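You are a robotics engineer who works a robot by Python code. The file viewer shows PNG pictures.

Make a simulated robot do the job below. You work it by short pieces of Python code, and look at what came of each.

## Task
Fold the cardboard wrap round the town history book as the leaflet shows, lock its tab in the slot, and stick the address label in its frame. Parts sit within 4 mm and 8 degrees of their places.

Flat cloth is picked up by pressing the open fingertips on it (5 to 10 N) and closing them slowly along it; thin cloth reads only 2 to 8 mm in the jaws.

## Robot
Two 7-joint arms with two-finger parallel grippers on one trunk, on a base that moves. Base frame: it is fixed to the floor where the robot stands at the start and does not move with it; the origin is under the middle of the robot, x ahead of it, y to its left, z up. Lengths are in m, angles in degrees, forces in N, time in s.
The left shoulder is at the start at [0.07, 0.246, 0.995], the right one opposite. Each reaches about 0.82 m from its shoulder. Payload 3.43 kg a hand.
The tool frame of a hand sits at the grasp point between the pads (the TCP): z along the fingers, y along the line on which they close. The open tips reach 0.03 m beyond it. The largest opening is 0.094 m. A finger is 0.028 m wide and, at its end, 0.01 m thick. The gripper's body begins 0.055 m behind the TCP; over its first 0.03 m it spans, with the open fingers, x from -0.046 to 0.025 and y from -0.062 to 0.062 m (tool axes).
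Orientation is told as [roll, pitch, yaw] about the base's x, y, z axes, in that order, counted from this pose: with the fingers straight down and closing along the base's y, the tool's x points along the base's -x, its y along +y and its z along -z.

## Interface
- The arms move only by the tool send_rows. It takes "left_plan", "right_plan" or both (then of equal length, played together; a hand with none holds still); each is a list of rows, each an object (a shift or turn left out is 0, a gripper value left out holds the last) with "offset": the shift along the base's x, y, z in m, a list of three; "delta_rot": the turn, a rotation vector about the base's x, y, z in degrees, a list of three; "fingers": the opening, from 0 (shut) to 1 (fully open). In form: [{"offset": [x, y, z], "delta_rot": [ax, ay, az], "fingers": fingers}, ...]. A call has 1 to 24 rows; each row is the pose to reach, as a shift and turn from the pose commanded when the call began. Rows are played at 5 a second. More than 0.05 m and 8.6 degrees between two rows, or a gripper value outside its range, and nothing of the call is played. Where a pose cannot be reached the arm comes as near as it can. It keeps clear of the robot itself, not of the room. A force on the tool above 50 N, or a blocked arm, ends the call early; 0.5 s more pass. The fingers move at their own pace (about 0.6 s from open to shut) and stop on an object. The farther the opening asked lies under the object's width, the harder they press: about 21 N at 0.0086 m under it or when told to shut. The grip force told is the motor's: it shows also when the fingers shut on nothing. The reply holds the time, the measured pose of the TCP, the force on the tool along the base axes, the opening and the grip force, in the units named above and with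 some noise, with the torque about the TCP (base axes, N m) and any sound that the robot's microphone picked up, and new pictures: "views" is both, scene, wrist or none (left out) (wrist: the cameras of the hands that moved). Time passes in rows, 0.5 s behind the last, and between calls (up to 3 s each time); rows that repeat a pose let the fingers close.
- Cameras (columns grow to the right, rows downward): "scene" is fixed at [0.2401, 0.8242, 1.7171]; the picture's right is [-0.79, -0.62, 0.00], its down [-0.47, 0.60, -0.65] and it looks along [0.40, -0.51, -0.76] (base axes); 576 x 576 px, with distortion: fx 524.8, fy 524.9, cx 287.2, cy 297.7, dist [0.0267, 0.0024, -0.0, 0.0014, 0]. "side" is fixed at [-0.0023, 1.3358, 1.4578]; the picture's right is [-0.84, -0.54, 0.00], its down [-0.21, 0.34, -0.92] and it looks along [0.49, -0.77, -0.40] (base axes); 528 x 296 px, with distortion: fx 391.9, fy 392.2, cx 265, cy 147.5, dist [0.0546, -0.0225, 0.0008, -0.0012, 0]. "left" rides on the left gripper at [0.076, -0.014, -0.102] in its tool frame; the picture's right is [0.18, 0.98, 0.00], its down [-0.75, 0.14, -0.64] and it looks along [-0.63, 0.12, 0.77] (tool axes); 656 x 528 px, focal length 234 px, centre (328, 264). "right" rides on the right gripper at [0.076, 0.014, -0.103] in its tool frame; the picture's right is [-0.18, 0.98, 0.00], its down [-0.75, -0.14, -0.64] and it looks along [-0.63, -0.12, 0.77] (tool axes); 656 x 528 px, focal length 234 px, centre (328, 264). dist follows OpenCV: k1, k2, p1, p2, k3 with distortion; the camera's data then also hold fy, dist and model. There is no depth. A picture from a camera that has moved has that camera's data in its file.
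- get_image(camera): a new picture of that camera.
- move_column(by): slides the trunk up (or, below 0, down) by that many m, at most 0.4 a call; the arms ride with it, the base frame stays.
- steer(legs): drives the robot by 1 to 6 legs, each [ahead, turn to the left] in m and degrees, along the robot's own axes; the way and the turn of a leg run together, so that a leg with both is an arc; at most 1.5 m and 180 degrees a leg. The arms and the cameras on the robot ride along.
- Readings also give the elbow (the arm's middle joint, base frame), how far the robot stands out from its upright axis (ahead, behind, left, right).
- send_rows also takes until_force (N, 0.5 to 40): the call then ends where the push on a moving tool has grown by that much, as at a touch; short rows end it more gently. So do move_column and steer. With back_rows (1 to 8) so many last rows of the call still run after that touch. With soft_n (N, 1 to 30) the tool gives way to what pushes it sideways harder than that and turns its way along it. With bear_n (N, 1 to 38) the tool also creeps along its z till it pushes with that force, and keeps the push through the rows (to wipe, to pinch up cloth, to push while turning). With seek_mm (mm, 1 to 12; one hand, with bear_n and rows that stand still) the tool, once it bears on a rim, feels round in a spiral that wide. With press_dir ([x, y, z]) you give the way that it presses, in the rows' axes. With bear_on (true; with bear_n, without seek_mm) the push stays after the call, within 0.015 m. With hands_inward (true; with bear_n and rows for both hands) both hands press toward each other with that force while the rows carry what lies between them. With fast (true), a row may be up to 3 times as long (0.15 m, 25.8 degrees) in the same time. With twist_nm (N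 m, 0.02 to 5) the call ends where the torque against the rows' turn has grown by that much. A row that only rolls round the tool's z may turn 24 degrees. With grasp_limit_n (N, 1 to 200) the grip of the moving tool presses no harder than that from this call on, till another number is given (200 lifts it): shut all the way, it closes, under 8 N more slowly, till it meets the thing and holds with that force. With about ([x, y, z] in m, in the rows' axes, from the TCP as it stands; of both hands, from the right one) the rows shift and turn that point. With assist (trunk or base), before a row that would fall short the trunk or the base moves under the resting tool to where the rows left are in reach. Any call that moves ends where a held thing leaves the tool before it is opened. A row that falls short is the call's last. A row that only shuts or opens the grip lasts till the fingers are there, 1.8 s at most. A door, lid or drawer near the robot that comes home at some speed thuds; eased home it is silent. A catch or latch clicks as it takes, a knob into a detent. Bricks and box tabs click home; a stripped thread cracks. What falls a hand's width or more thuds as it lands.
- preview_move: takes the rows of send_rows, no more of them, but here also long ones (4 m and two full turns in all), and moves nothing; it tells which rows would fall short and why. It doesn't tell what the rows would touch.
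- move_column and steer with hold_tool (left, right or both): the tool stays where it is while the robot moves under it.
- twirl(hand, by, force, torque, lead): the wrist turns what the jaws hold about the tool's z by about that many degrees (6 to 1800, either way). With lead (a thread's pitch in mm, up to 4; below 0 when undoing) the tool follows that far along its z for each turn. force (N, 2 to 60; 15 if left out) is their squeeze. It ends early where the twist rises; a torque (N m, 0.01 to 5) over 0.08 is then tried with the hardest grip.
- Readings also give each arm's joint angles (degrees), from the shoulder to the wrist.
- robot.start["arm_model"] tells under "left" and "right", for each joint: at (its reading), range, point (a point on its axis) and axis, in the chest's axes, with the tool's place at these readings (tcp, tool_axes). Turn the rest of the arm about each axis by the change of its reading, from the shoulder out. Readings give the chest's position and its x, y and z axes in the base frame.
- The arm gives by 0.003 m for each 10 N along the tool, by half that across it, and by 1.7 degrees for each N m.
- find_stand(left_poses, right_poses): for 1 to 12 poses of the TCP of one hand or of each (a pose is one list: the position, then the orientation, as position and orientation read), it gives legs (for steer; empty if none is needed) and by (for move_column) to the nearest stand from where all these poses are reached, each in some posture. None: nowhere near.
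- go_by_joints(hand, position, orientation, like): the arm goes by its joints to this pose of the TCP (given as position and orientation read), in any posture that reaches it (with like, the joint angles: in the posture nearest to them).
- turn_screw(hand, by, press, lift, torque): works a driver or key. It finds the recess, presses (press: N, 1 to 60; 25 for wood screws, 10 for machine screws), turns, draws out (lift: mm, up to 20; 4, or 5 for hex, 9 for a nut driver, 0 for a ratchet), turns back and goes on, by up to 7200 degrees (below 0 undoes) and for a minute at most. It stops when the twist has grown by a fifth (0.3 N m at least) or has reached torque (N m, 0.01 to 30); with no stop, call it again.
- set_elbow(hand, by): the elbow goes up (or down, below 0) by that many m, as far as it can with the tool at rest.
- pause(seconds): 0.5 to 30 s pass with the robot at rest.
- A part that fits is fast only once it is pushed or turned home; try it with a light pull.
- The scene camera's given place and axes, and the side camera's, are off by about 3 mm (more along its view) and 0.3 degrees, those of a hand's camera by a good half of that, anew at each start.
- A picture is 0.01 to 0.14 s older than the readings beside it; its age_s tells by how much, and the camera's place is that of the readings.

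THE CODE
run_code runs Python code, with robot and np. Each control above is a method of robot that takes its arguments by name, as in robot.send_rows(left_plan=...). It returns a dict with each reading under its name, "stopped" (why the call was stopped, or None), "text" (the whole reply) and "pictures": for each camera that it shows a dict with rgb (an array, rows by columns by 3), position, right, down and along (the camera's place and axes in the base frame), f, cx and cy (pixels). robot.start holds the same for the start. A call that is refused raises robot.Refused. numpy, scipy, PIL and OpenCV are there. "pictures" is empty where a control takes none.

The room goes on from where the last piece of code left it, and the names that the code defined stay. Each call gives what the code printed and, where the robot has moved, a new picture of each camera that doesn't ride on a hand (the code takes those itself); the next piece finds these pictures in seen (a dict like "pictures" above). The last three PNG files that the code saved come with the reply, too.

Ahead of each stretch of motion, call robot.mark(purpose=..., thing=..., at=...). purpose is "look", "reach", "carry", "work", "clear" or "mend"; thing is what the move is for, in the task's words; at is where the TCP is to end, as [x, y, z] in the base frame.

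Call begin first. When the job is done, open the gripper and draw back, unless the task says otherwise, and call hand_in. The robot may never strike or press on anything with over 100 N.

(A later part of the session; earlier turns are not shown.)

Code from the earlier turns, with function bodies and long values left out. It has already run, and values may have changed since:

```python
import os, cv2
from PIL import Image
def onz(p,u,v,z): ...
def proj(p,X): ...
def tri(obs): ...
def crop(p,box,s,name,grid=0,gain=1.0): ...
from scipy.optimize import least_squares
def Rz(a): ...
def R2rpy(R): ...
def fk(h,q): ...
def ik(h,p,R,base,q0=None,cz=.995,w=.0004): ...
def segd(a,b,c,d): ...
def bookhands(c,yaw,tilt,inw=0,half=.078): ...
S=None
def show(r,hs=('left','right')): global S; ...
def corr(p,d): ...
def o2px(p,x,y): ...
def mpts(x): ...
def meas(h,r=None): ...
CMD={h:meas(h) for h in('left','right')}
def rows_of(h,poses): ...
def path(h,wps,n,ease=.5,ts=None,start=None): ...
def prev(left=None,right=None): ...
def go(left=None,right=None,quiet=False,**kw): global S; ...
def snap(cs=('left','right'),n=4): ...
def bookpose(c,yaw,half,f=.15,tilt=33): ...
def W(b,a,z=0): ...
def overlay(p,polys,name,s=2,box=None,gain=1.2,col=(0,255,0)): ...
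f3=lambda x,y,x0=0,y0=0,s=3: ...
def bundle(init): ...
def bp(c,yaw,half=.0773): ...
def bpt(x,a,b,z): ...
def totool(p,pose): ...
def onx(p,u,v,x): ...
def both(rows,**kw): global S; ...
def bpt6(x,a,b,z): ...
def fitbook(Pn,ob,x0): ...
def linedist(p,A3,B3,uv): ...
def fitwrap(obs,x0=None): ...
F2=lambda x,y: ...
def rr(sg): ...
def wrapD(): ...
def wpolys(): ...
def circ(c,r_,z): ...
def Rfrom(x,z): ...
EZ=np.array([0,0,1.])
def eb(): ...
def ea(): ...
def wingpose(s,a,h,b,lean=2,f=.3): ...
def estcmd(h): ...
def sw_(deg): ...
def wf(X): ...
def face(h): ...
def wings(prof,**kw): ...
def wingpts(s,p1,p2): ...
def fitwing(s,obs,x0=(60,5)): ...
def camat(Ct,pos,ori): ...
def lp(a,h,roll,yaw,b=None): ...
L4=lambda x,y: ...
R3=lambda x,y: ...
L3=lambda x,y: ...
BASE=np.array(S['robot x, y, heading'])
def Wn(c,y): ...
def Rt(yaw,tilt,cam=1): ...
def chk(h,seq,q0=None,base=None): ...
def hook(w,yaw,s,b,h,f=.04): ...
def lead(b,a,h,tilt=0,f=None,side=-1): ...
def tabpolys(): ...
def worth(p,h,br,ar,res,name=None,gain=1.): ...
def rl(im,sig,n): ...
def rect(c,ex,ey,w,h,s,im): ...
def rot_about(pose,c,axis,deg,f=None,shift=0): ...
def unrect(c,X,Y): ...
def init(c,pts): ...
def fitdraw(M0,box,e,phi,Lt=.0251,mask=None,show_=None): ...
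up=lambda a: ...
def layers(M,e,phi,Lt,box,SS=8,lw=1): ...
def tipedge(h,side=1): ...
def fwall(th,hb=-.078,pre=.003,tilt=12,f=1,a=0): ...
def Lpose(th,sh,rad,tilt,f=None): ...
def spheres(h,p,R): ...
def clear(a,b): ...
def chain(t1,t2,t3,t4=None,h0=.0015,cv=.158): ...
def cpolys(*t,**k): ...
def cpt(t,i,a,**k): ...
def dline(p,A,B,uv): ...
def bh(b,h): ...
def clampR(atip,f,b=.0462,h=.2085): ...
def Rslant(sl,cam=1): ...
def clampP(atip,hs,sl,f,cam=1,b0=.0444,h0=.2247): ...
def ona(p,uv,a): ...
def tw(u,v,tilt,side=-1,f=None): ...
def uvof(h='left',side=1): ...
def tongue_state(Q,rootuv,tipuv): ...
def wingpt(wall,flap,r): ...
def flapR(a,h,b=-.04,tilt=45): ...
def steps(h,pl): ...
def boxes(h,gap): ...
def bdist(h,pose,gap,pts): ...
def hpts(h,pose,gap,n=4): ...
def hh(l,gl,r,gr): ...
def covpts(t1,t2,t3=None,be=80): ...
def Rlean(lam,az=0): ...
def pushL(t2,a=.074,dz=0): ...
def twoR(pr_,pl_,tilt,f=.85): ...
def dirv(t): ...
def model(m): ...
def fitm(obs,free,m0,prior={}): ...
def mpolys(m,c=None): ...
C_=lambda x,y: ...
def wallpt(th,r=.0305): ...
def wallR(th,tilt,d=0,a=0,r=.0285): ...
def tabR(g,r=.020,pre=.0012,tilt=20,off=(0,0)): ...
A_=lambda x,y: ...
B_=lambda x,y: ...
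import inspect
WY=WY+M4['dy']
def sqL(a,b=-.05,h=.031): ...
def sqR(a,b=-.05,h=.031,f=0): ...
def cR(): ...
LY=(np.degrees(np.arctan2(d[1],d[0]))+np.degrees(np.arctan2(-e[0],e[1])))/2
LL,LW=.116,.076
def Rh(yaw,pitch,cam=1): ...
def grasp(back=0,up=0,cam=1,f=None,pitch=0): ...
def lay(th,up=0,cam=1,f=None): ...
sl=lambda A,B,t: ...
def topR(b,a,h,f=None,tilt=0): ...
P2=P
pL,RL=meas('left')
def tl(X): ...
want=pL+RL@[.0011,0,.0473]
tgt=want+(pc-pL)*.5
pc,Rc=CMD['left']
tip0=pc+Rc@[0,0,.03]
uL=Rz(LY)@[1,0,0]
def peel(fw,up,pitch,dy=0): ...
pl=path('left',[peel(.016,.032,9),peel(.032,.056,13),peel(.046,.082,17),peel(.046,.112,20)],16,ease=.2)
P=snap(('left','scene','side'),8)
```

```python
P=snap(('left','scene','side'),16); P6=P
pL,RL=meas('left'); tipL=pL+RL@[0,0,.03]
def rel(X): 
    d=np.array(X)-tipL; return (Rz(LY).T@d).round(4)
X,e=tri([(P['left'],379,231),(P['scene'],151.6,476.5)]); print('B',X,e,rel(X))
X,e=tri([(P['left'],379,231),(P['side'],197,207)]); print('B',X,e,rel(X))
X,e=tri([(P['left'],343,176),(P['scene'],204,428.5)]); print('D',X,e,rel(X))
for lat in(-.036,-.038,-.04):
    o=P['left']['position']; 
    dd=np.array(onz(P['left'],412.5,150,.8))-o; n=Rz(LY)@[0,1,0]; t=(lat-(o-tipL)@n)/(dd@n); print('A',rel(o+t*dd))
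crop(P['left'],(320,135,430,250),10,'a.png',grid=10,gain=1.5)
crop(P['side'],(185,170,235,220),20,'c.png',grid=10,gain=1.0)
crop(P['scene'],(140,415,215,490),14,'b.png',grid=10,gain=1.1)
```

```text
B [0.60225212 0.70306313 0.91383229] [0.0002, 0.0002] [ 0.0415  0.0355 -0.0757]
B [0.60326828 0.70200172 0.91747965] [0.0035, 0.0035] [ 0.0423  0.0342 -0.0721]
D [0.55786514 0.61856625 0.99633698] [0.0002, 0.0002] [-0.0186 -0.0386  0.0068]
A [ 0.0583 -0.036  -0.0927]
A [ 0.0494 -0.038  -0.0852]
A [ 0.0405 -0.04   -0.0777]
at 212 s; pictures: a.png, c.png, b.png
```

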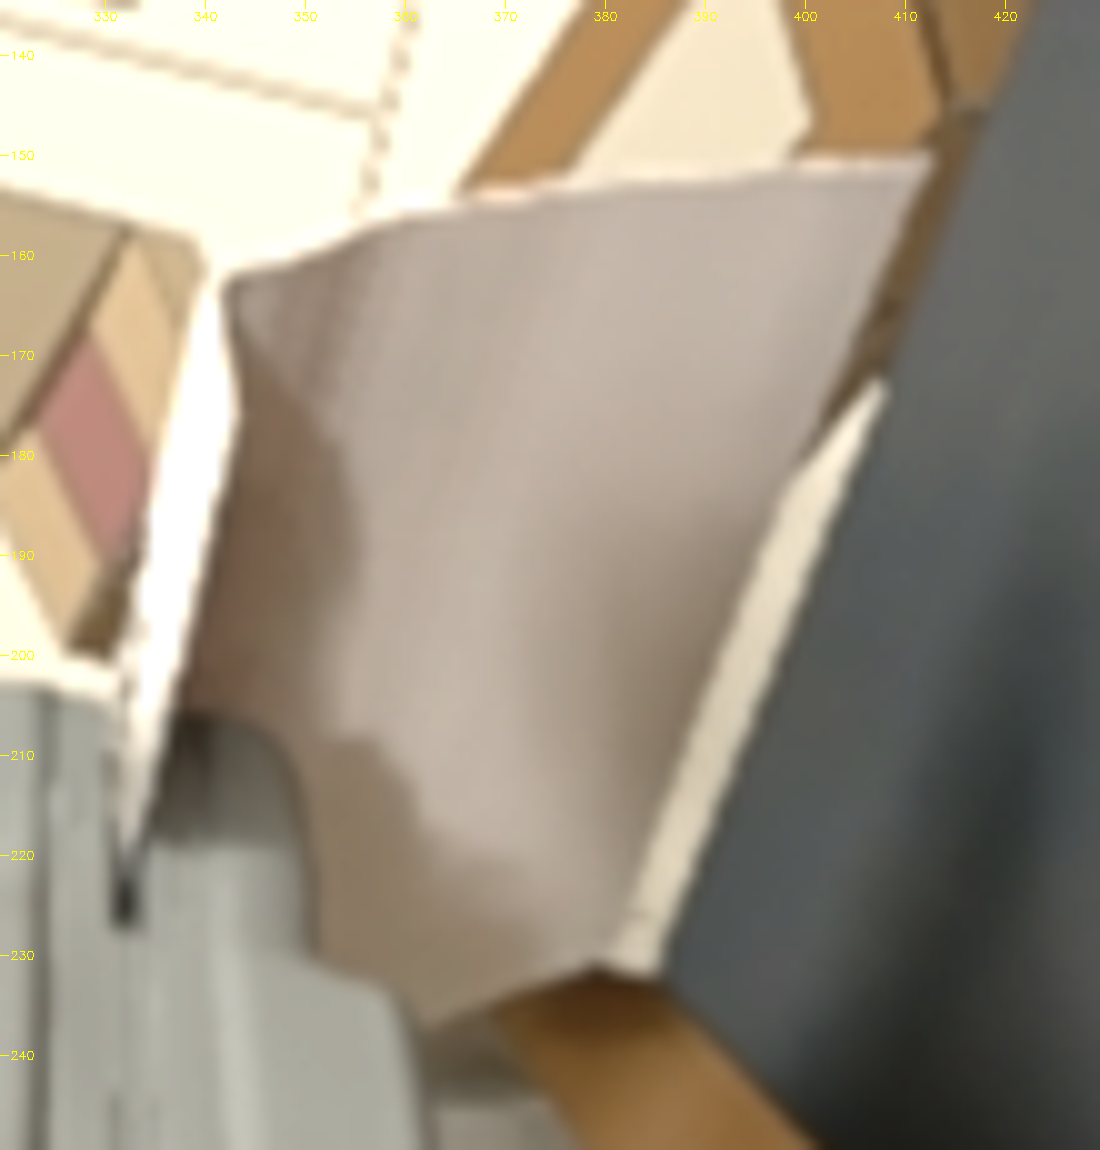

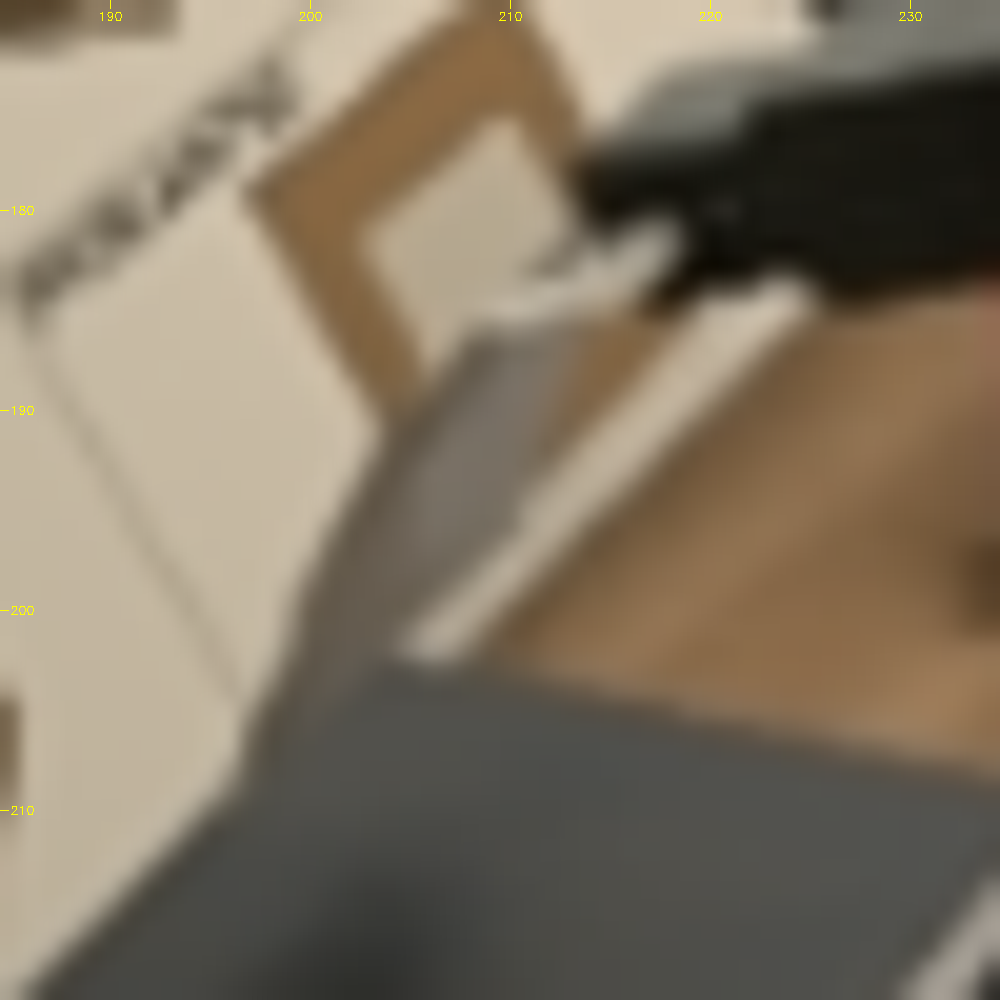

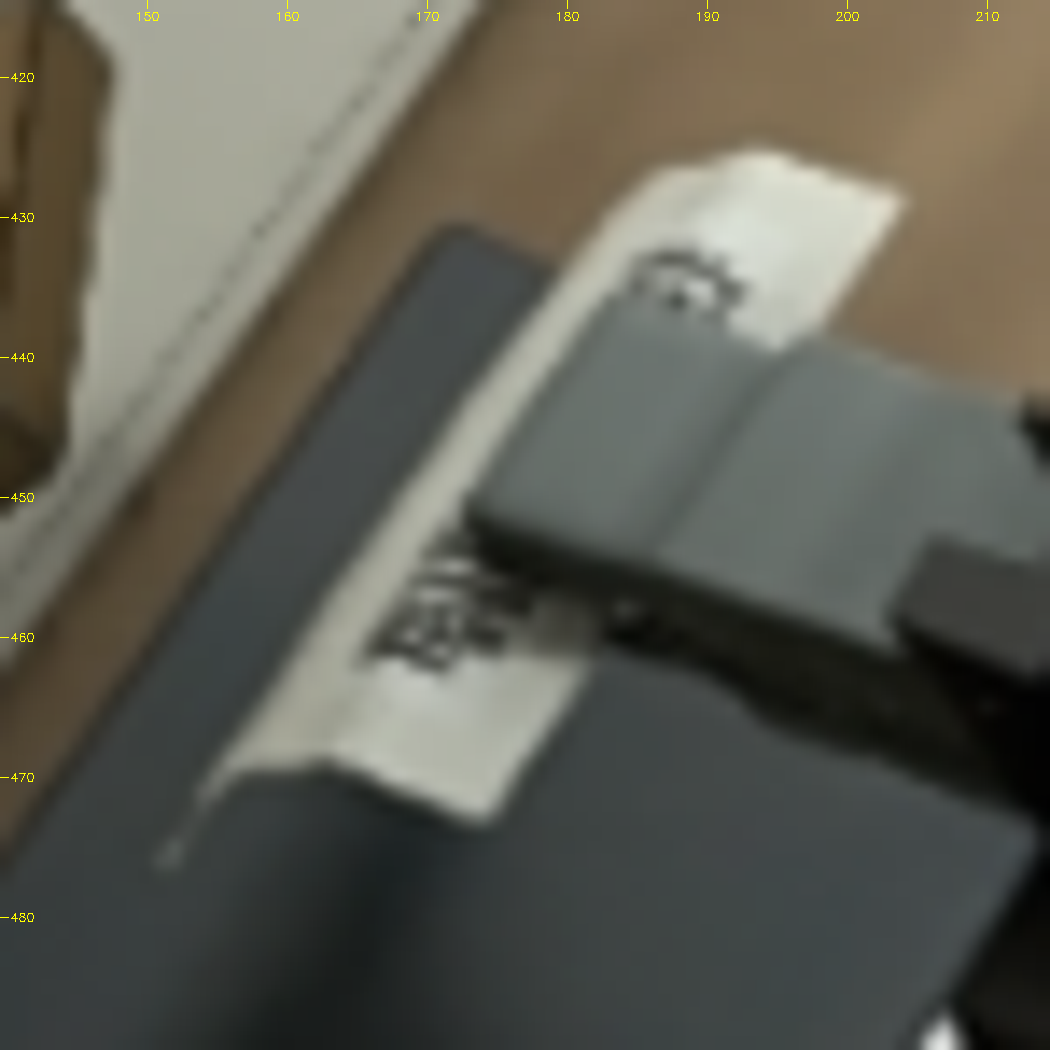

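```python
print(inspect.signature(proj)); 
Rr=P2['right']
fr=[(269.5,146.3),(116,178.7),(179.3,262)]
FQ=np.array([wf(onz(Rr,*u,.8425)) for u in fr]); print(FQ)
Sc=P2['scene']; print([wf(onz(Sc,*u,.8425)) for u in((368.8,227.8),(346,258),(378.5,271.2),(400.3,240))])
FC=np.array([-.003,-.001]); HC=.0425
frame=lambda m=.003: np.array([W(FC[0]+sb*(LW/2+m),FC[1]+sa*(LL/2+m),HC) for sb,sa in((1,-1),(1,1),(-1,1),(-1,-1),(1,-1))])
def camat(h,pose,like):
    p0,R0=meas(h); q=dict(like); D=pose[1]@R0.T
    q['position']=pose[0]+D@(like['position']-p0)
    for k in('right','down','along'): q[k]=D@like[k]
    return q
Rnow=snap(('right',),1)['right']
for c in((0,-.095,.085),(0,-.115,.065),(0,-.125,.07),(-.015,-.115,.065),(-.02,-.12,.07)):
    print(c,proj(camat('right',topR(*c),Rnow),frame()[:4]).round(0).tolist())
def holdL(b,a,h,pitch=20,dy=0,f=None):
    R=Rh(WY-90+dy,pitch,-1); return (W(b,a,h)-R@[0,0,.03],R,f)
def tipw(x,y,z,yaw,pitch=20):
    R=Rh(yaw,pitch,-1); return (np.array([x,y,z])-R@[0,0,.03],R,None)
hov=holdL(-.002,-.059+.044+.006,HC+.082+.022)
plC=path('left',[tipw(.595,.43,.992,-20),tipw(.622,.17,.975,-62),hov],24,ease=.85)
prC=path('right',[topR(-.015,-.118,.068)],10,ease=.7); prC+= [prC[-1]]*14
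print(steps('left',plC))
q=S['left_joint angles']
for i,x in enumerate(plC):
    q,e,pts=ik('left',x[0],x[1],BASE,q)
    if i%3==2: print(i,round(e,4),x[0].round(3),q.round(0),'el',pts[3].round(2),'wr',pts[5].round(2),'low',hpts('left',x,0)[:,2].min().round(3),'hh',round(hh(x,0,prC[i],0),3))
prev(plC,prC)
```

```text
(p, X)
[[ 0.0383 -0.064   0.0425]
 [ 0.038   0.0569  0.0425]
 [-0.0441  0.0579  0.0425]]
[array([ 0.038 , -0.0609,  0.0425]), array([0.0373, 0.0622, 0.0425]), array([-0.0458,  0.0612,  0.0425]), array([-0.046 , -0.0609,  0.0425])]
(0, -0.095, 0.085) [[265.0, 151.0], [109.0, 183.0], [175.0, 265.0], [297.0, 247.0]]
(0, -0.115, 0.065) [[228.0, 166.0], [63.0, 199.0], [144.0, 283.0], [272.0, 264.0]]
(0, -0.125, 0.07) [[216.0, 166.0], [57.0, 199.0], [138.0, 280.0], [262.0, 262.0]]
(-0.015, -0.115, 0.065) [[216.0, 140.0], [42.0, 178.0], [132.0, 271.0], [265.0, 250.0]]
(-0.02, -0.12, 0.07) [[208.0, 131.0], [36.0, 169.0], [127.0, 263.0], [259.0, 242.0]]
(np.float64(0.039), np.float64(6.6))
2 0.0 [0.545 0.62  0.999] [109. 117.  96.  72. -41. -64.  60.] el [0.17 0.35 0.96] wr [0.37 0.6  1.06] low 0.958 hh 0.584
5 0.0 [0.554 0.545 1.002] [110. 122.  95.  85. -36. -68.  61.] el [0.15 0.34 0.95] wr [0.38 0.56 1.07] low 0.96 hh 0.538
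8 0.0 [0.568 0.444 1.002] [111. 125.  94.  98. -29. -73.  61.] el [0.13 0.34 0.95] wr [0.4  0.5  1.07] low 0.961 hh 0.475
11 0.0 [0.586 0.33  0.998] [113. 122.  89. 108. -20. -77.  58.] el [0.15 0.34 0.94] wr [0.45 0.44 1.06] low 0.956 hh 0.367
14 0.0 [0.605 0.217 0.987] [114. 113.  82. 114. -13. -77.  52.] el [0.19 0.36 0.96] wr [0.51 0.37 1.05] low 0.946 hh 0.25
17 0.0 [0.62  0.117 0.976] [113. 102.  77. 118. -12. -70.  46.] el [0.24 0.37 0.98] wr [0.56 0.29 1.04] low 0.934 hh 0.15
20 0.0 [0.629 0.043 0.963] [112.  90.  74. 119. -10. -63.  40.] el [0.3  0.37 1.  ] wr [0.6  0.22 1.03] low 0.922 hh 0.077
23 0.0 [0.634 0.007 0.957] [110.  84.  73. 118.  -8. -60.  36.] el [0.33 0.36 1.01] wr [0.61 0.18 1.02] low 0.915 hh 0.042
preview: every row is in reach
at 212 s; pictures: scene, side
```

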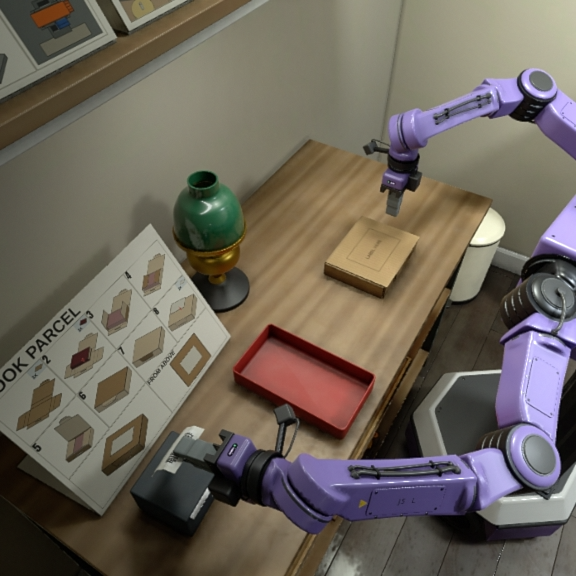

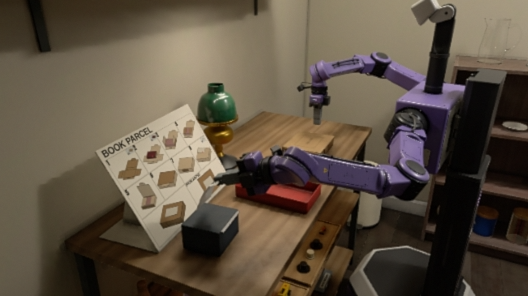

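```python
prC=path('right',[topR(-.003,-.118,.066)],10,ease=.7); prC=[(CMD['right'][0],CMD['right'][1],None)]*10+prC+[prC[-1]]*4
robot.mark(purpose='carry',thing='address label',at=[float(v) for v in plC[-1][0]])
r=go(plC,prC)
P=snap(('left','right','scene','side'),8); P7=P
crop(P['left'],(260,60,600,360),4,'a.png',grid=20,gain=1.2)
crop(P['right'],(0,40,360,330),4,'b.png',grid=20,gain=1.1)
crop(P['scene'],(280,170,440,320),7,'c.png',grid=20,gain=1.2)
```

```text
t 217.5 stopped: None base [0.1752, -0.1655, -2.5] chest z 0.9962
left [0.6331, 0.0049, 0.9579] [-70.1, 0.0, 6.2] F [0.0, -0.2, 0.0] M [0.02, -0.03, -0.02] gap 0.0004 20.6 q [112.9, 83.0, 70.7, 118.7, -8.5, -58.5, 35.8]
right [0.6461, -0.1279, 0.8957] [-0.7, 0.0, -173.6] F [0.0, 0.3, 0.2] M [0.01, 0.0, -0.02] gap 0.0 16.2 q [110.4, 9.0, 81.7, 84.3, -36.3, -104.8, -82.6]
  > left joints allow a turn about the tool's z of: [210.0, -140.0]
  > right joints allow a turn about the tool's z of: [230.0, -130.0]
at 217 s; pictures: scene, side, a.png, b.png, c.png
```

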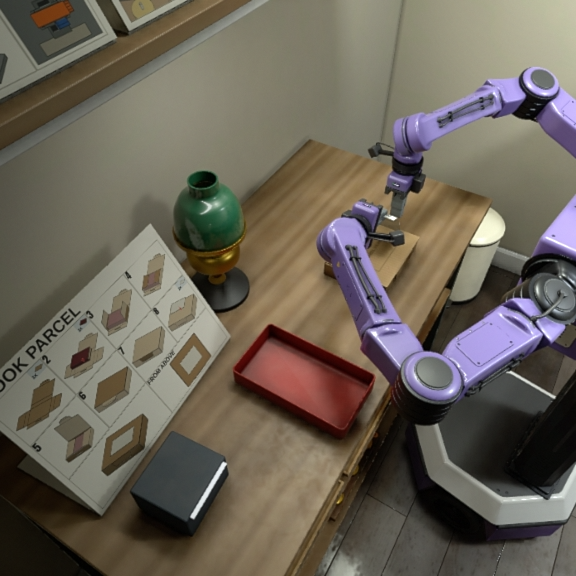

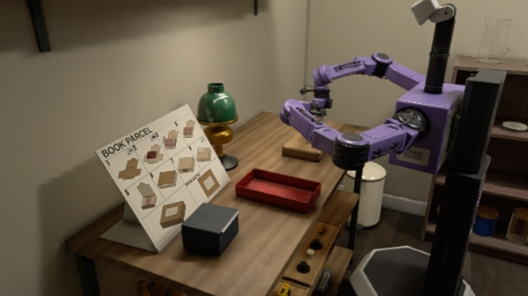

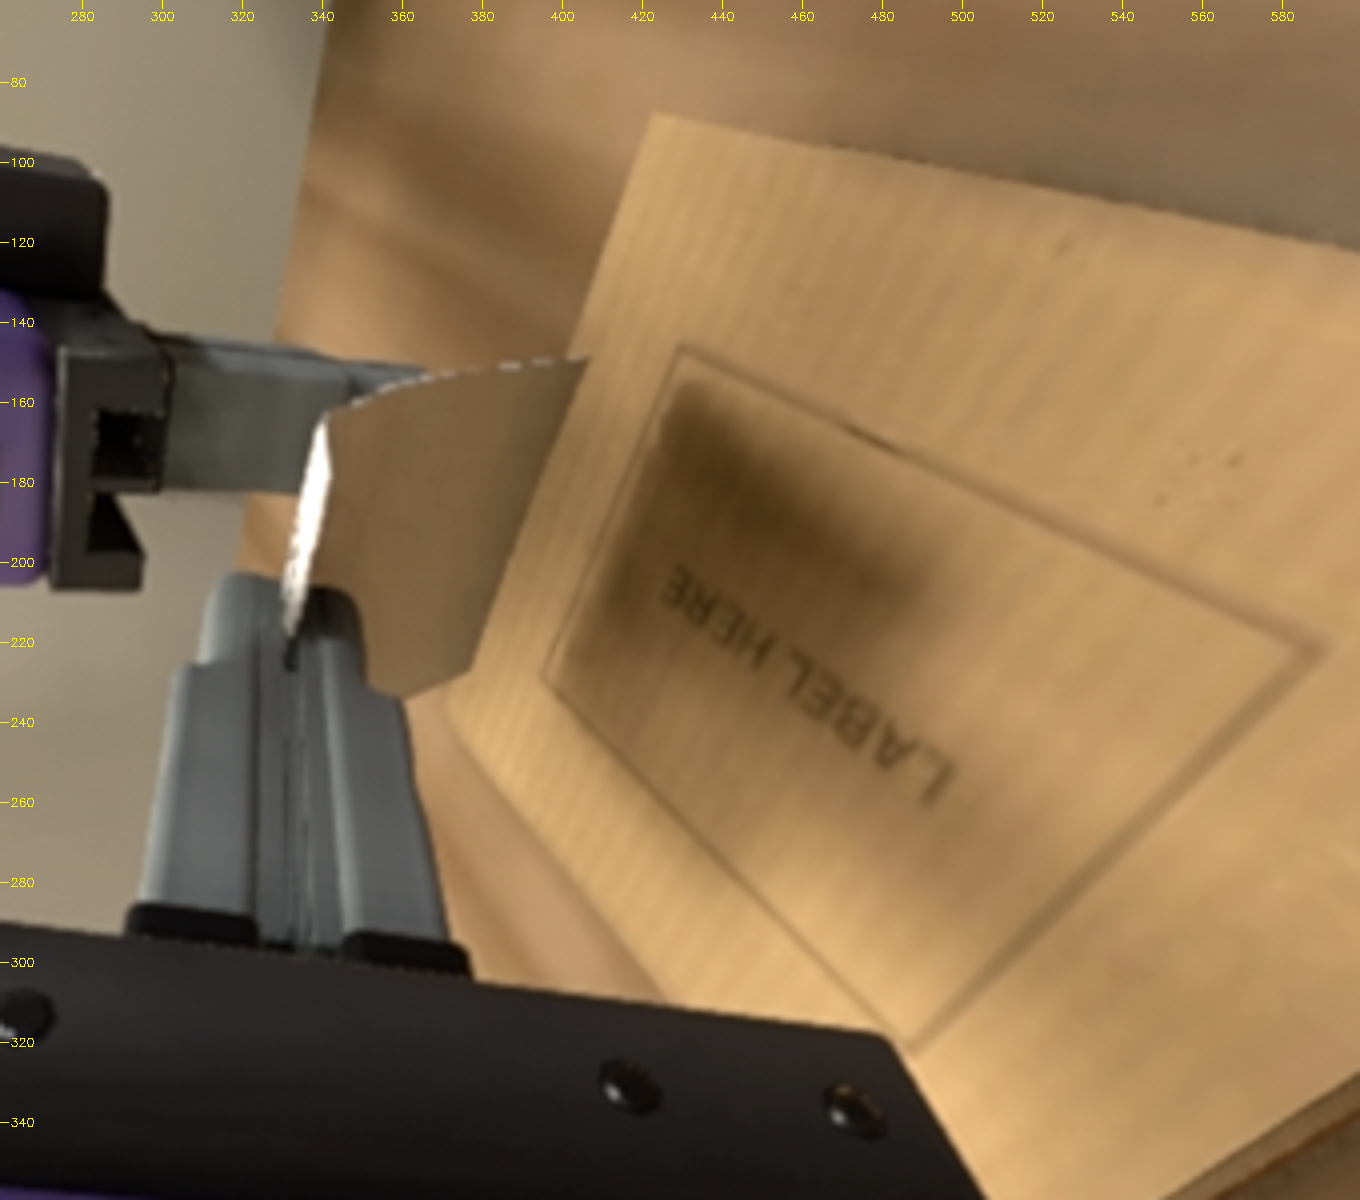

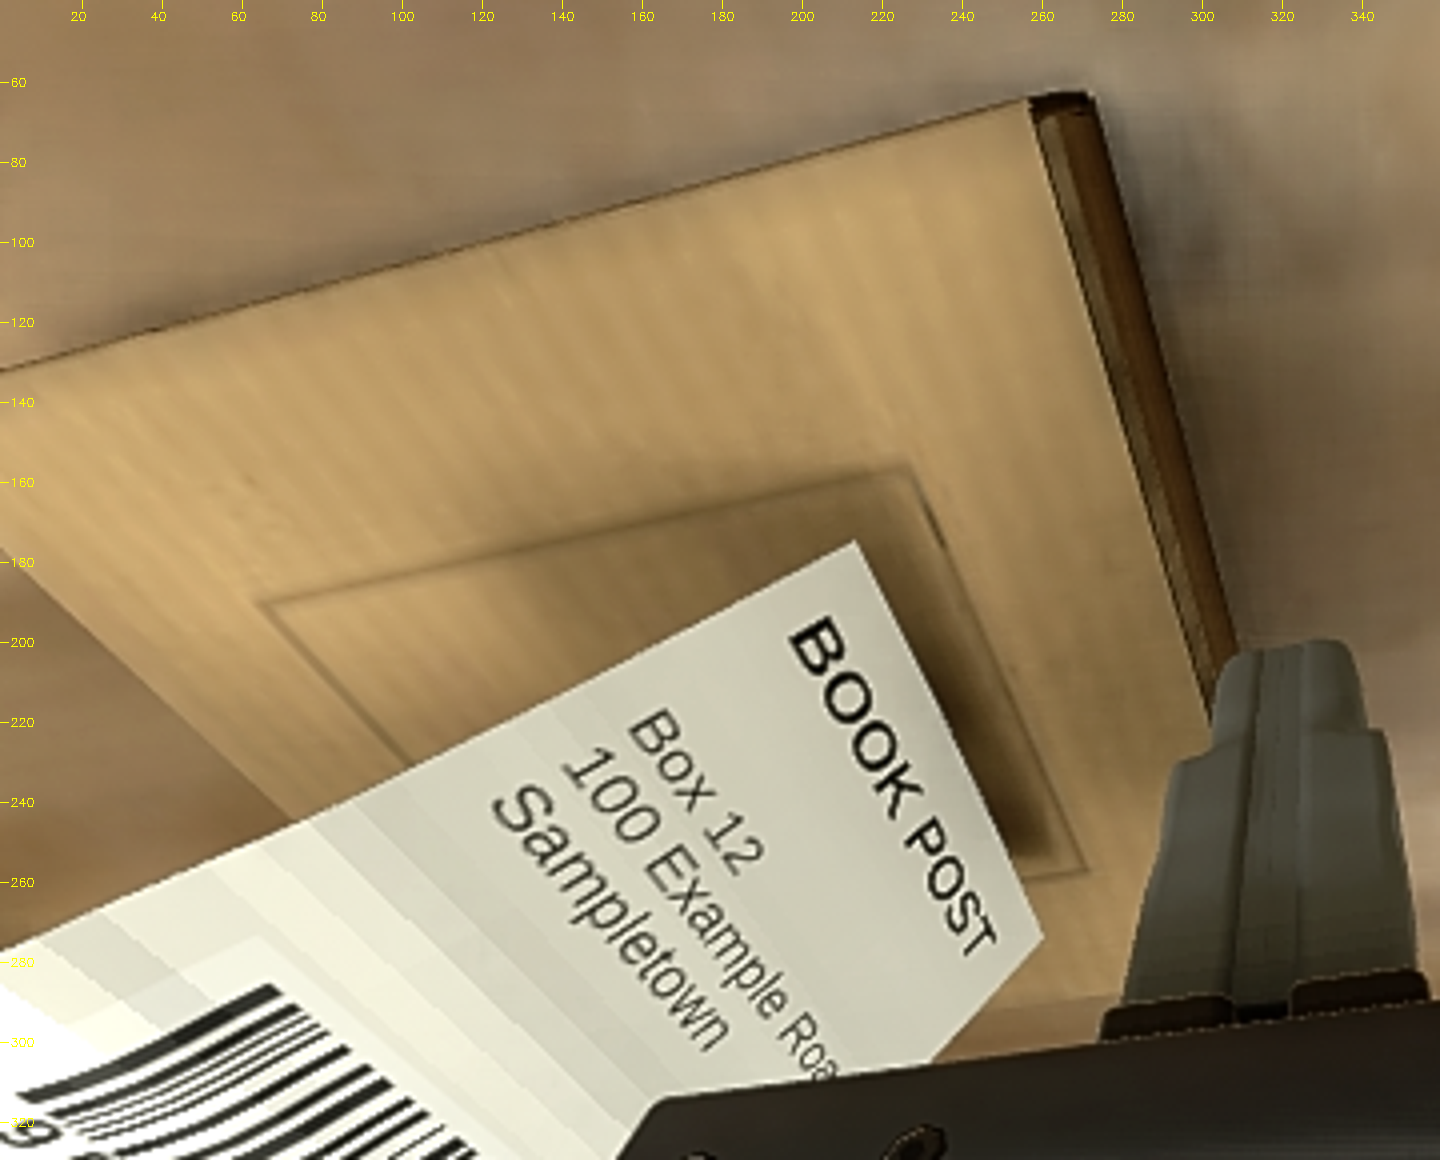

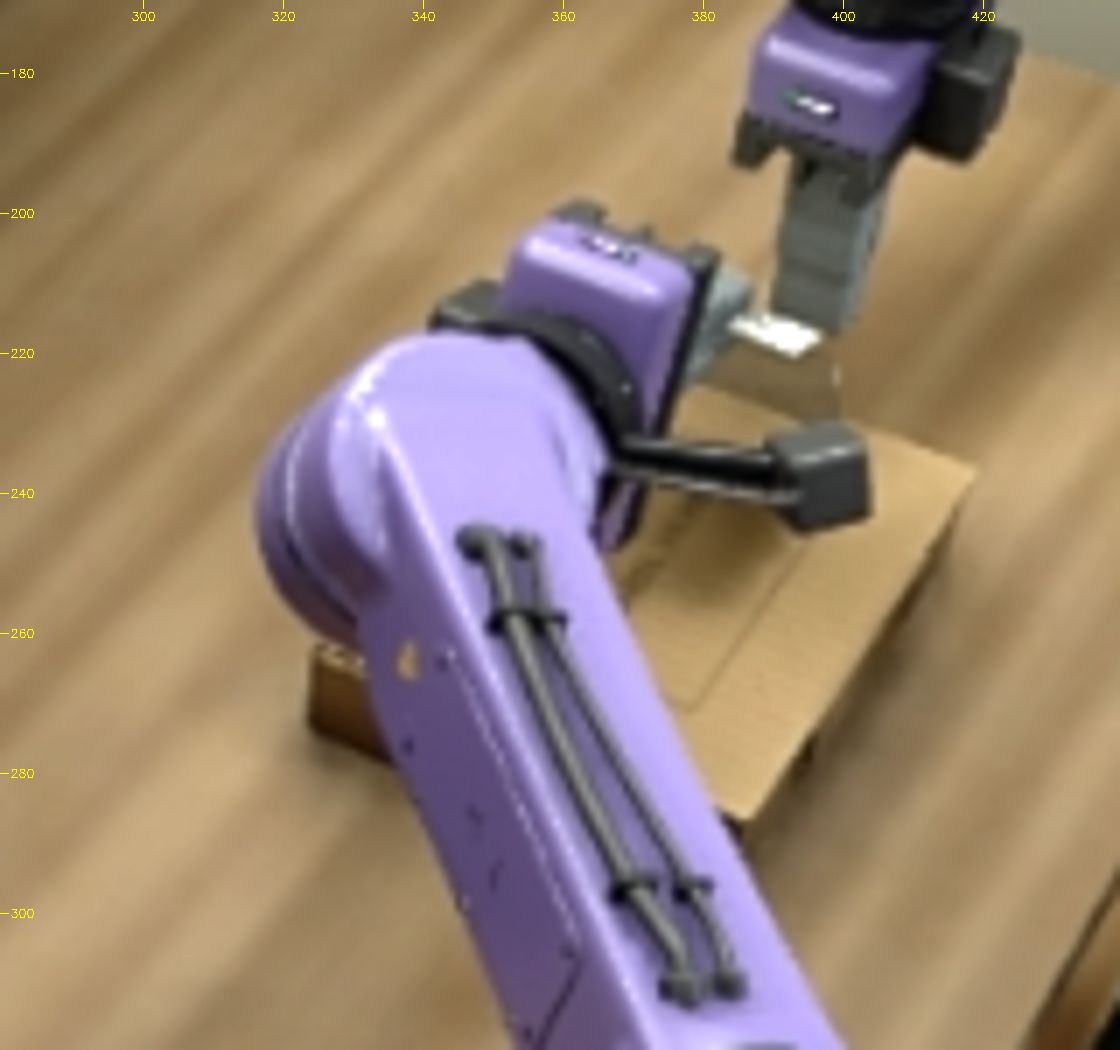

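```python
def tiles(p,pts,name,r=9,s=18,gain=1.2,n=4):
    T=[]
    for u,v in pts:
        u0,v0=int(round(u))-r,int(round(v))-r
        a=crop(p,(u0,v0,u0+2*r+1,v0+2*r+1),s,'t.jpg',grid=5,gain=gain)
        x,y=int((u-u0+.5)*s),int((v-v0+.5)*s); cv2.drawMarker(a,(x,y),(255,0,0),cv2.MARKER_CROSS,14,1); T.append(a)
    while len(T)%n: T.append(0*T[0])
    Image.fromarray(np.vstack([np.hstack(T[i:i+n]) for i in range(0,len(T),n)])).save(name)
P=snap(('left','right'),12); P7=P
uvL={'f_nr':(429.5,146),'f_fr':(395,229),'f_nl':(589.5,222),'f_fl':(488,321.5),'c_nr':(422.7,87.7),'c_fr':(370.5,236),'A':(407,149),'B':(377,227)}
uvR={'f_fr':(226.3,155.7),'f_fl':(64.5,190),'f_nr':(271.5,257),'c_fr':(256.3,64.3),'A':(260.3,273.7),'B':(213,174.3)}
tiles(P['left'],list(uvL.values()),'a.png',gain=1.3); tiles(P['right'],list(uvR.values()),'b.png',gain=1.2)
```

```text
at 217 s; pictures: a.png, b.png
```

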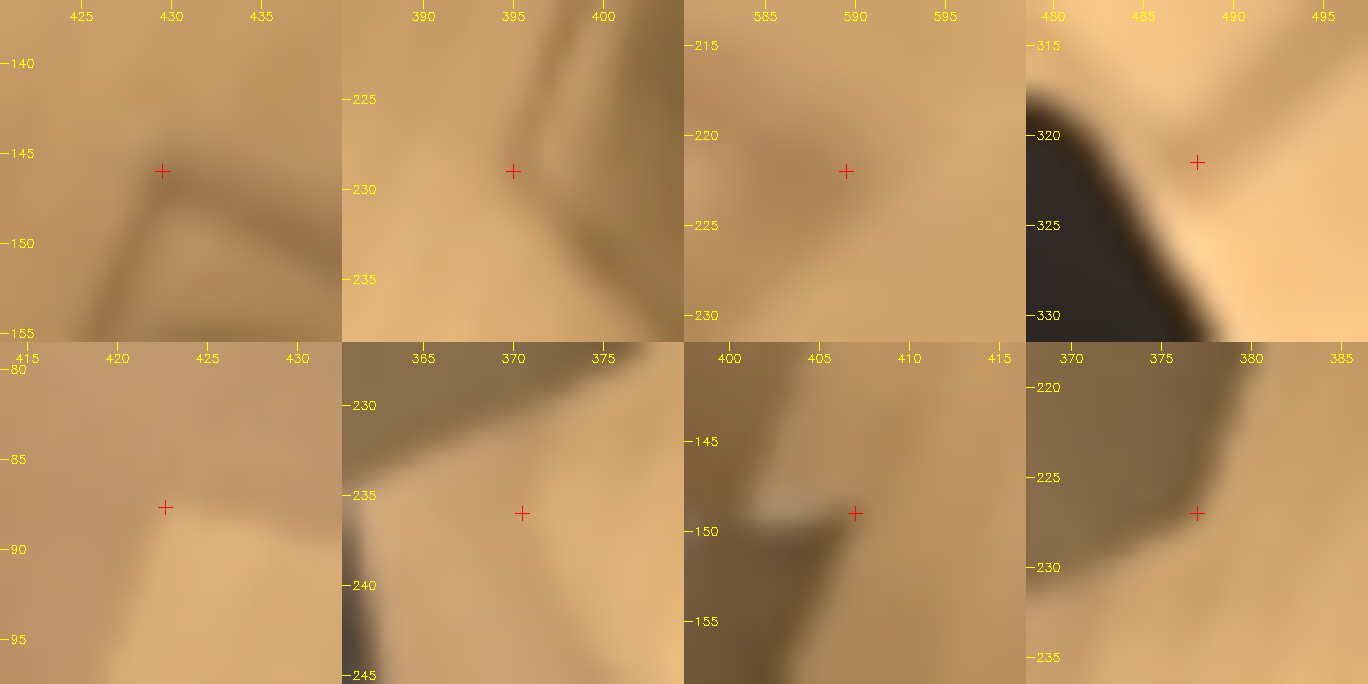

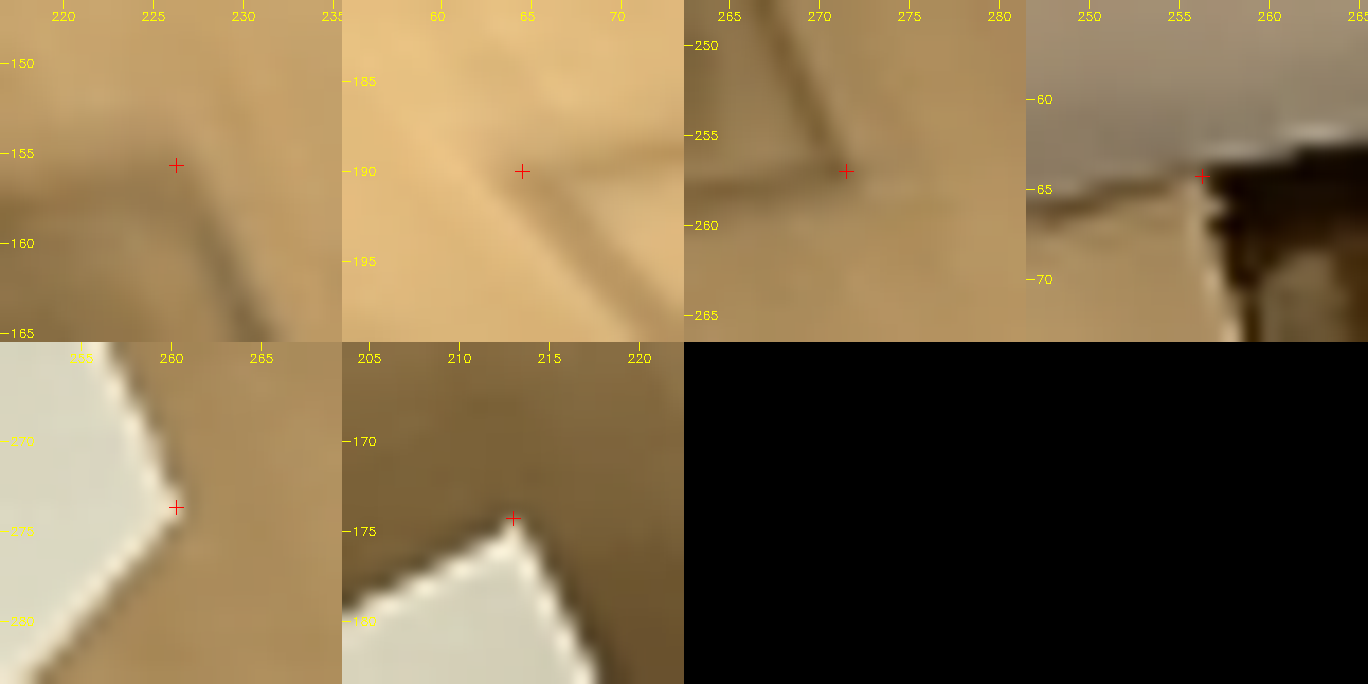

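```python
uvL.update(f_nr=(429.6,146.3),f_fr=(394.8,229),f_nl=(589.5,222),f_fl=(487.8,321.8),c_nr=(422.8,87.4),c_fr=(370.3,235.5),A=(407,149.1),B=(377.4,227.1))
uvR.update(f_fr=(226.3,155.9),f_fl=(64.5,190.1),f_nr=(271.7,257.2),c_fr=(256.1,64.5),A=(260.7,274),B=(213.1,174.3))
FH=[.0412,.061]
def FP(fh=None):
    fb,fa=fh if fh is not None else FH
    D={'f_'+n+m:(sb*fb,sa*fa) for n,sb in(('f',1),('n',-1)) for m,sa in(('l',1),('r',-1))}
    D.update({'c_'+n+m:(sb*.0789,sa*.0958) for n,sb in(('f',1),('n',-1)) for m,sa in(('l',1),('r',-1))})
    return {k:W(FC[0]+b,FC[1]+a,HC) for k,(b,a) in D.items()}
def ff(X): return (wf(X)-[FC[0],FC[1],HC]).round(4)
def register(views,fitsize=False,quiet=False):
    n=len(views)
    def f(x):
        D=FP(x[-2:] if fitsize else None); o=[]
        for i,(p,uv) in enumerate(views):
            q=corr(p,x[6*i:6*i+6])
            for k,u in uv.items():
                if k in D: o+=list((proj(q,D[k])[0]-u)/(.4 if k[0]=='f' else 1.0))
            o+=list(x[6*i:6*i+3]/.003)+list(x[6*i+3:6*i+6]/.007)
        return np.array(o+list((x[-2:]-FH)/.01))
    s=least_squares(f,np.r_[np.zeros(6*n),FH],x_scale=.001)
    if not quiet: print('rms',np.sqrt(np.mean(s.fun**2)).round(2),'x',s.x.round(4))
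    return [corr(p,s.x[6*i:6*i+6]) for i,(p,uv) in enumerate(views)],s.x
(qL,qR),x=register([(P['left'],uvL),(P['right'],uvR)],True); FH=list(x[-2:])
for k in 'AB':
    X,e=tri([(qL,*uvL[k]),(qR,*uvR[k])]); print(k,ff(X),e)
pL,RL=meas('left'); print('tip (kin)',ff(pL+RL@[0,0,.03]),'cam shift L',wf(qL['position'])-wf(P['left']['position']),'R',wf(qR['position'])-wf(P['right']['position']))
```

```text
rms 0.85 x [-0.0004 -0.0006  0.0015  0.0007  0.0063  0.0106  0.0011  0.0011  0.0002
 -0.0021 -0.0058 -0.0001  0.0413  0.0613]
A [-0.0377 -0.059   0.0244] [0.0001, 0.0001]
B [ 0.0381 -0.0608  0.024 ] [0.0003, 0.0003]
tip (kin) [-1.000e-04 -1.050e-02  1.052e-01] cam shift L [ 0.0006 -0.0016 -0.0002] R [-0.0011 -0.0009  0.0005]
at 217 s; pictures: none, as the robot has not moved
```

```python
from scipy.optimize import minimize, brentq
Ls=.0974; NS=14; ds=Ls/NS
def shape(Lg,H,pitch=20,th0=None):
    def xy(th): return np.r_[0,np.cumsum(np.cos(th))]*ds, H-np.r_[0,np.cumsum(np.sin(th))]*ds
    def E(th):
        x,z=xy(th); k=np.diff(np.r_[np.radians(pitch),th]); w=np.r_[2,np.ones(NS-1)]
        return (.5*Lg**3*np.sum(w*k*k)/ds+np.sum((z[1:]+z[:-1])/2)*ds)*1e3
    s=minimize(E,np.full(NS,.8) if th0 is None else th0,method='SLSQP',constraints=[{'type':'ineq','fun':lambda th:xy(th)[1][1:]*100}],options={'maxiter':500,'ftol':1e-11})
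    return (*xy(s.x),s.x)
for Lg in(.03,.035,.04,.045,.05):
    x,z,th=shape(Lg,.2); print(Lg,x[-1].round(4),(.2-z[-1]).round(4),np.degrees(th[-1]).round(0))
Lg=brentq(lambda g:shape(g,.2)[0][-1]-.047,.02,.07); print('Lg',Lg)
th=None; TAB=[]
for H in(.081,.078,.075,.07,.065,.06,.055,.05,.045,.04,.035,.03,.025,.02,.016,.013,.011):
    x,z,th=shape(Lg,H,20,th); TAB.append((H,x[-1])); print(H,x[-1].round(4),'chord',np.hypot(H,x[-1]).round(4),'end angle',np.degrees(th[-1]).round(0),'flat',((z<.0004).sum()-1)*ds)
```

```text
0.03 0.0243 0.0907 86.0
0.035 0.0329 0.0881 81.0
0.04 0.0421 0.0846 75.0
0.045 0.051 0.0802 68.0
0.05 0.059 0.0752 61.0
Lg 0.04272219972173834
0.081 0.0497 chord 0.095 end angle 69.0 flat 0.0
0.078 0.0552 chord 0.0955 end angle 63.0 flat 0.0
0.075 0.0599 chord 0.096 end angle 58.0 flat 0.0
0.07 0.0664 chord 0.0965 end angle 50.0 flat 0.0
0.065 0.0718 chord 0.0968 end angle 43.0 flat 0.0
0.06 0.0763 chord 0.097 end angle 36.0 flat 0.0
0.055 0.08 chord 0.0971 end angle 30.0 flat 0.0
0.05 0.0832 chord 0.0971 end angle 24.0 flat 0.0
0.045 0.0859 chord 0.097 end angle 19.0 flat 0.0
0.04 0.0882 chord 0.0968 end angle 14.0 flat 0.0
0.035 0.09 chord 0.0966 end angle 9.0 flat 0.0
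0.03 0.0915 chord 0.0963 end angle 4.0 flat 0.0
0.025 0.0928 chord 0.0961 end angle -0.0 flat 0.013914285714285714
0.02 0.0941 chord 0.0962 end angle -0.0 flat 0.027828571428571428
0.016 0.095 chord 0.0964 end angle -0.0 flat 0.03478571428571429
0.013 0.0956 chord 0.0965 end angle -0.0 flat 0.041742857142857144
0.011 0.096 chord 0.0966 end angle -0.0 flat 0.0487
at 217 s; pictures: none, as the robot has not moved
```

```python
def holdF(b,a,h,pitch=20,dy=.7,f=None): return holdL(FC[0]+b,FC[1]+a,HC+h,pitch,dy,f)
def tipF(): p,R=meas('left'); return ff(p+R@[0,0,.03])
pl=path('left',[holdF(-.0004,-.0080,.0855)],6,ease=.9); pl+=[pl[-1]]
robot.mark(purpose='carry',thing='address label',at=[float(v) for v in pl[-1][0]])
r=go(pl); print(tipF())
def track(uv,q0,p0,p1):
    """predict pixels of the frame points in a new picture"""
    D=FP(); return {k:tuple(np.array(u)+proj(p1,D[k])[0]-proj(p0,D[k])[0]) for k,u in uv.items() if k in D}
P=snap(('left','right'),12); P8=P
uL=track(uvL,qL,P7['left'],P['left']); uR=track(uvR,qR,P7['right'],P['right'])
uL.update(A=uvL['A'],B=uvL['B'])
for k,X in(('A',(-.038,-.058,.004)),('B',(.038,-.058,.004))): uR[k]=tuple(proj(qR,W(*(np.array(X)+[FC[0],FC[1],HC])))[0])
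print({k:np.round(v,1).tolist() for k,v in uL.items()}); print({k:np.round(v,1).tolist() for k,v in uR.items()})
tiles(P['left'],list(uL.values()),'a.png',gain=1.3); tiles(P['right'],list(uR.values()),'b.png',gain=1.2)
```

```text
t 219.1 stopped: None base [0.1752, -0.1655, -2.5] chest z 0.9962
left [0.6329, 0.0053, 0.9395] [-70.0, -0.1, 7.3] F [0.3, 0.1, -0.3] M [-0.01, 0.04, 0.0] gap 0.0004 21.5 q [111.6, 83.9, 69.3, 119.8, -9.7, -56.0, 33.1]
  > left joints allow a turn about the tool's z of: [200.0, -140.0]
[ 0.0003 -0.01    0.0867]
{'f_nr': [413.8, 144.2], 'f_fr': [380.8, 228.8], 'f_nl': [567.6, 226.1], 'f_fl': [468.2, 326.3], 'c_nr': [407.5, 82.6], 'c_fr': [358.0, 234.9], 'A': [407.0, 149.1], 'B': [377.4, 227.1]}
{'f_fr': [226.5, 155.9], 'f_fl': [64.7, 190.1], 'f_nr': [271.8, 257.2], 'c_fr': [256.3, 64.4], 'A': [265.5, 257.7], 'B': [222.0, 164.2]}
at 219 s; pictures: scene, side, a.png, b.png
```

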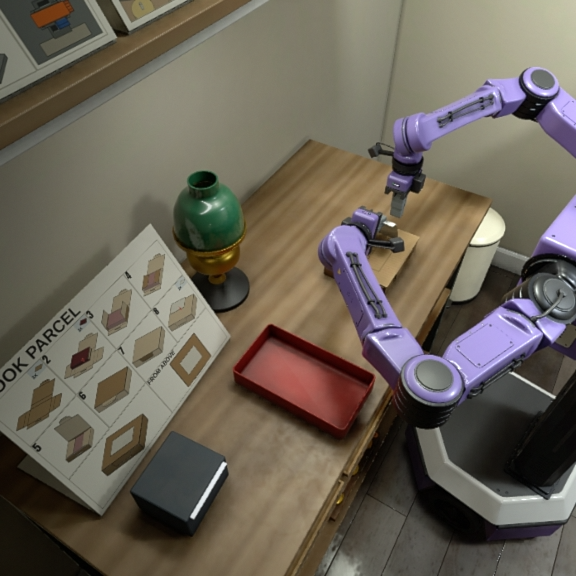

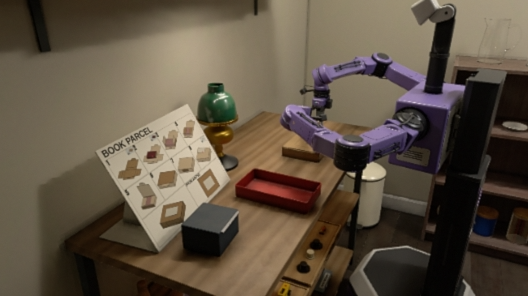

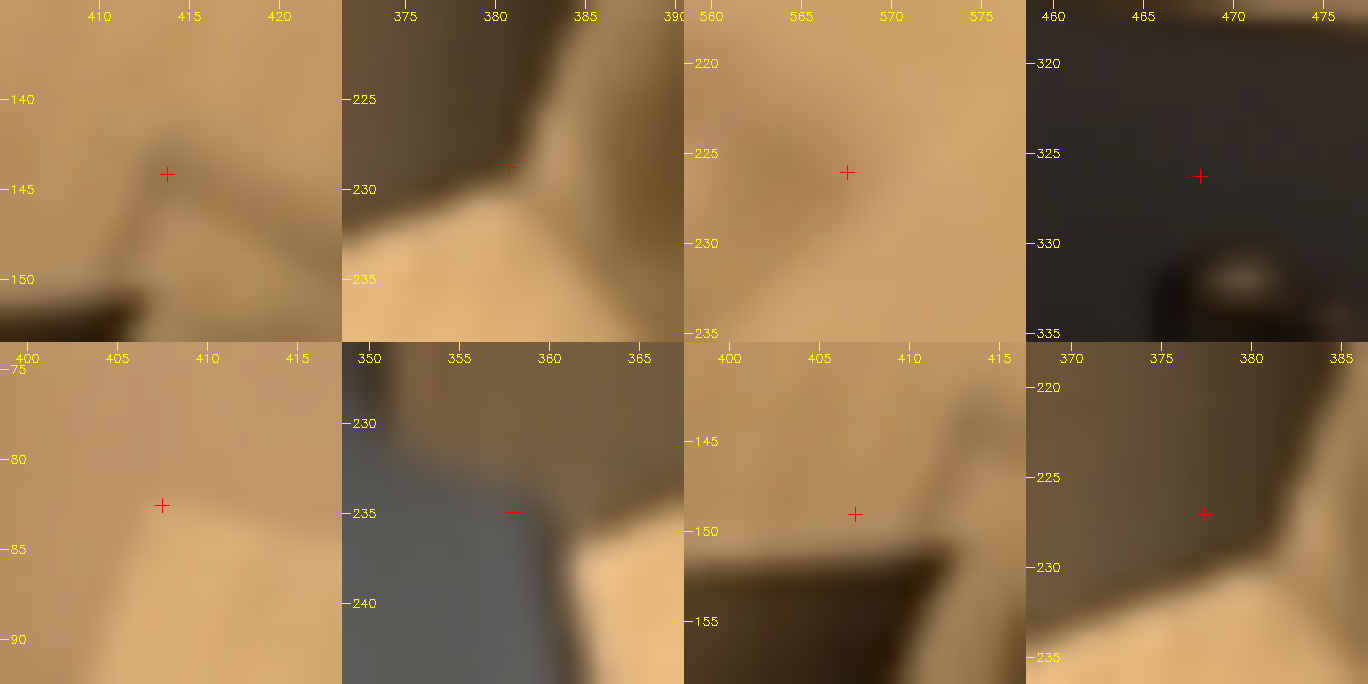

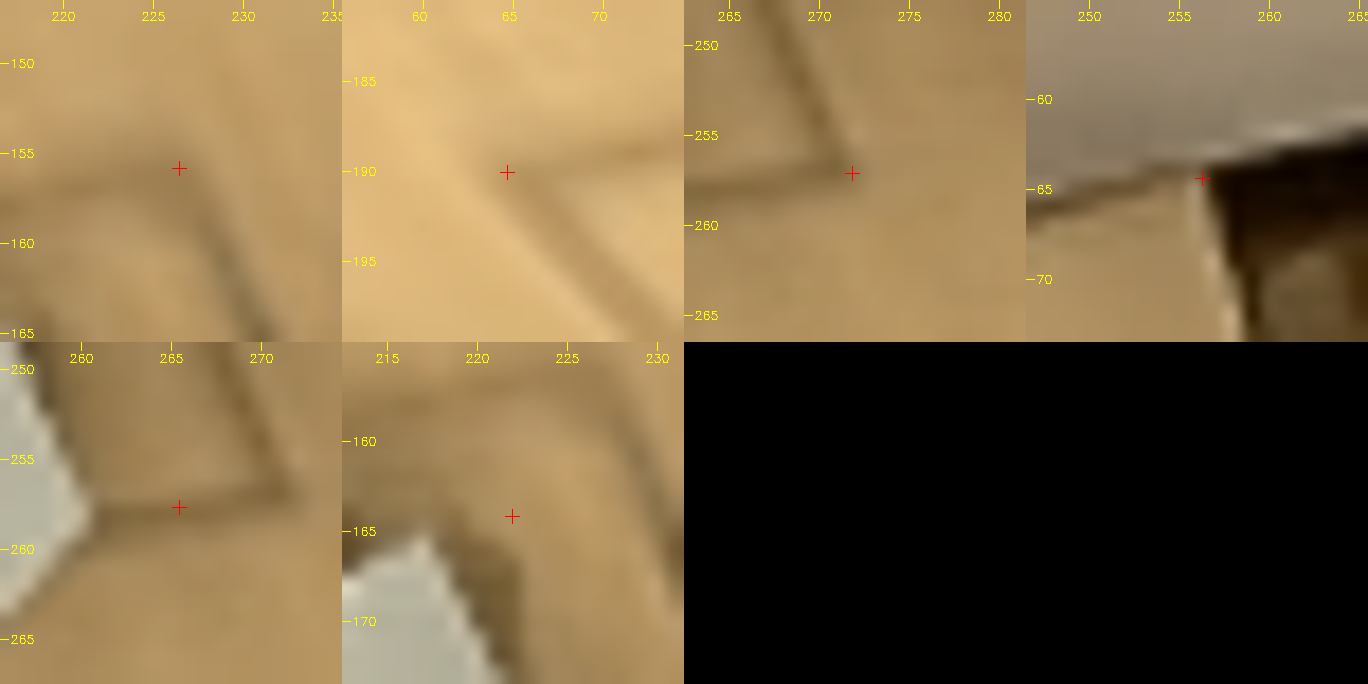

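```python
def cornerR(p,box=(205,150,235,180)):
    im=p['rgb'].astype(float); m=(im[...,2]>.8*im[...,0])&(im[...,0]>140)
    sub=m[box[1]:box[3],box[0]:box[2]]; v,u=np.nonzero(sub); i=np.argmax(u*.3-v); return (u[i]+box[0],v[i]+box[1],int(sub.sum()))
for i in range(3):
    g=robot.get_image(camera='right'); print(g.get('t'),cornerR(g['pictures']['right']))
for d in(.5,.6,.7,.5):
    S=robot.pause(seconds=d); g=robot.get_image(camera='right'); print(S['t'],cornerR(g['pictures']['right']))
```

```text
None (np.int64(217), np.int64(167), 182)
None (np.int64(217), np.int64(167), 182)
None (np.int64(217), np.int64(167), 182)
219.6 (np.int64(218), np.int64(167), 184)
220.2 (np.int64(218), np.int64(167), 188)
220.9 (np.int64(218), np.int64(167), 171)
221.4 (np.int64(218), np.int64(167), 171)
at 221 s; pictures: scene, side
```

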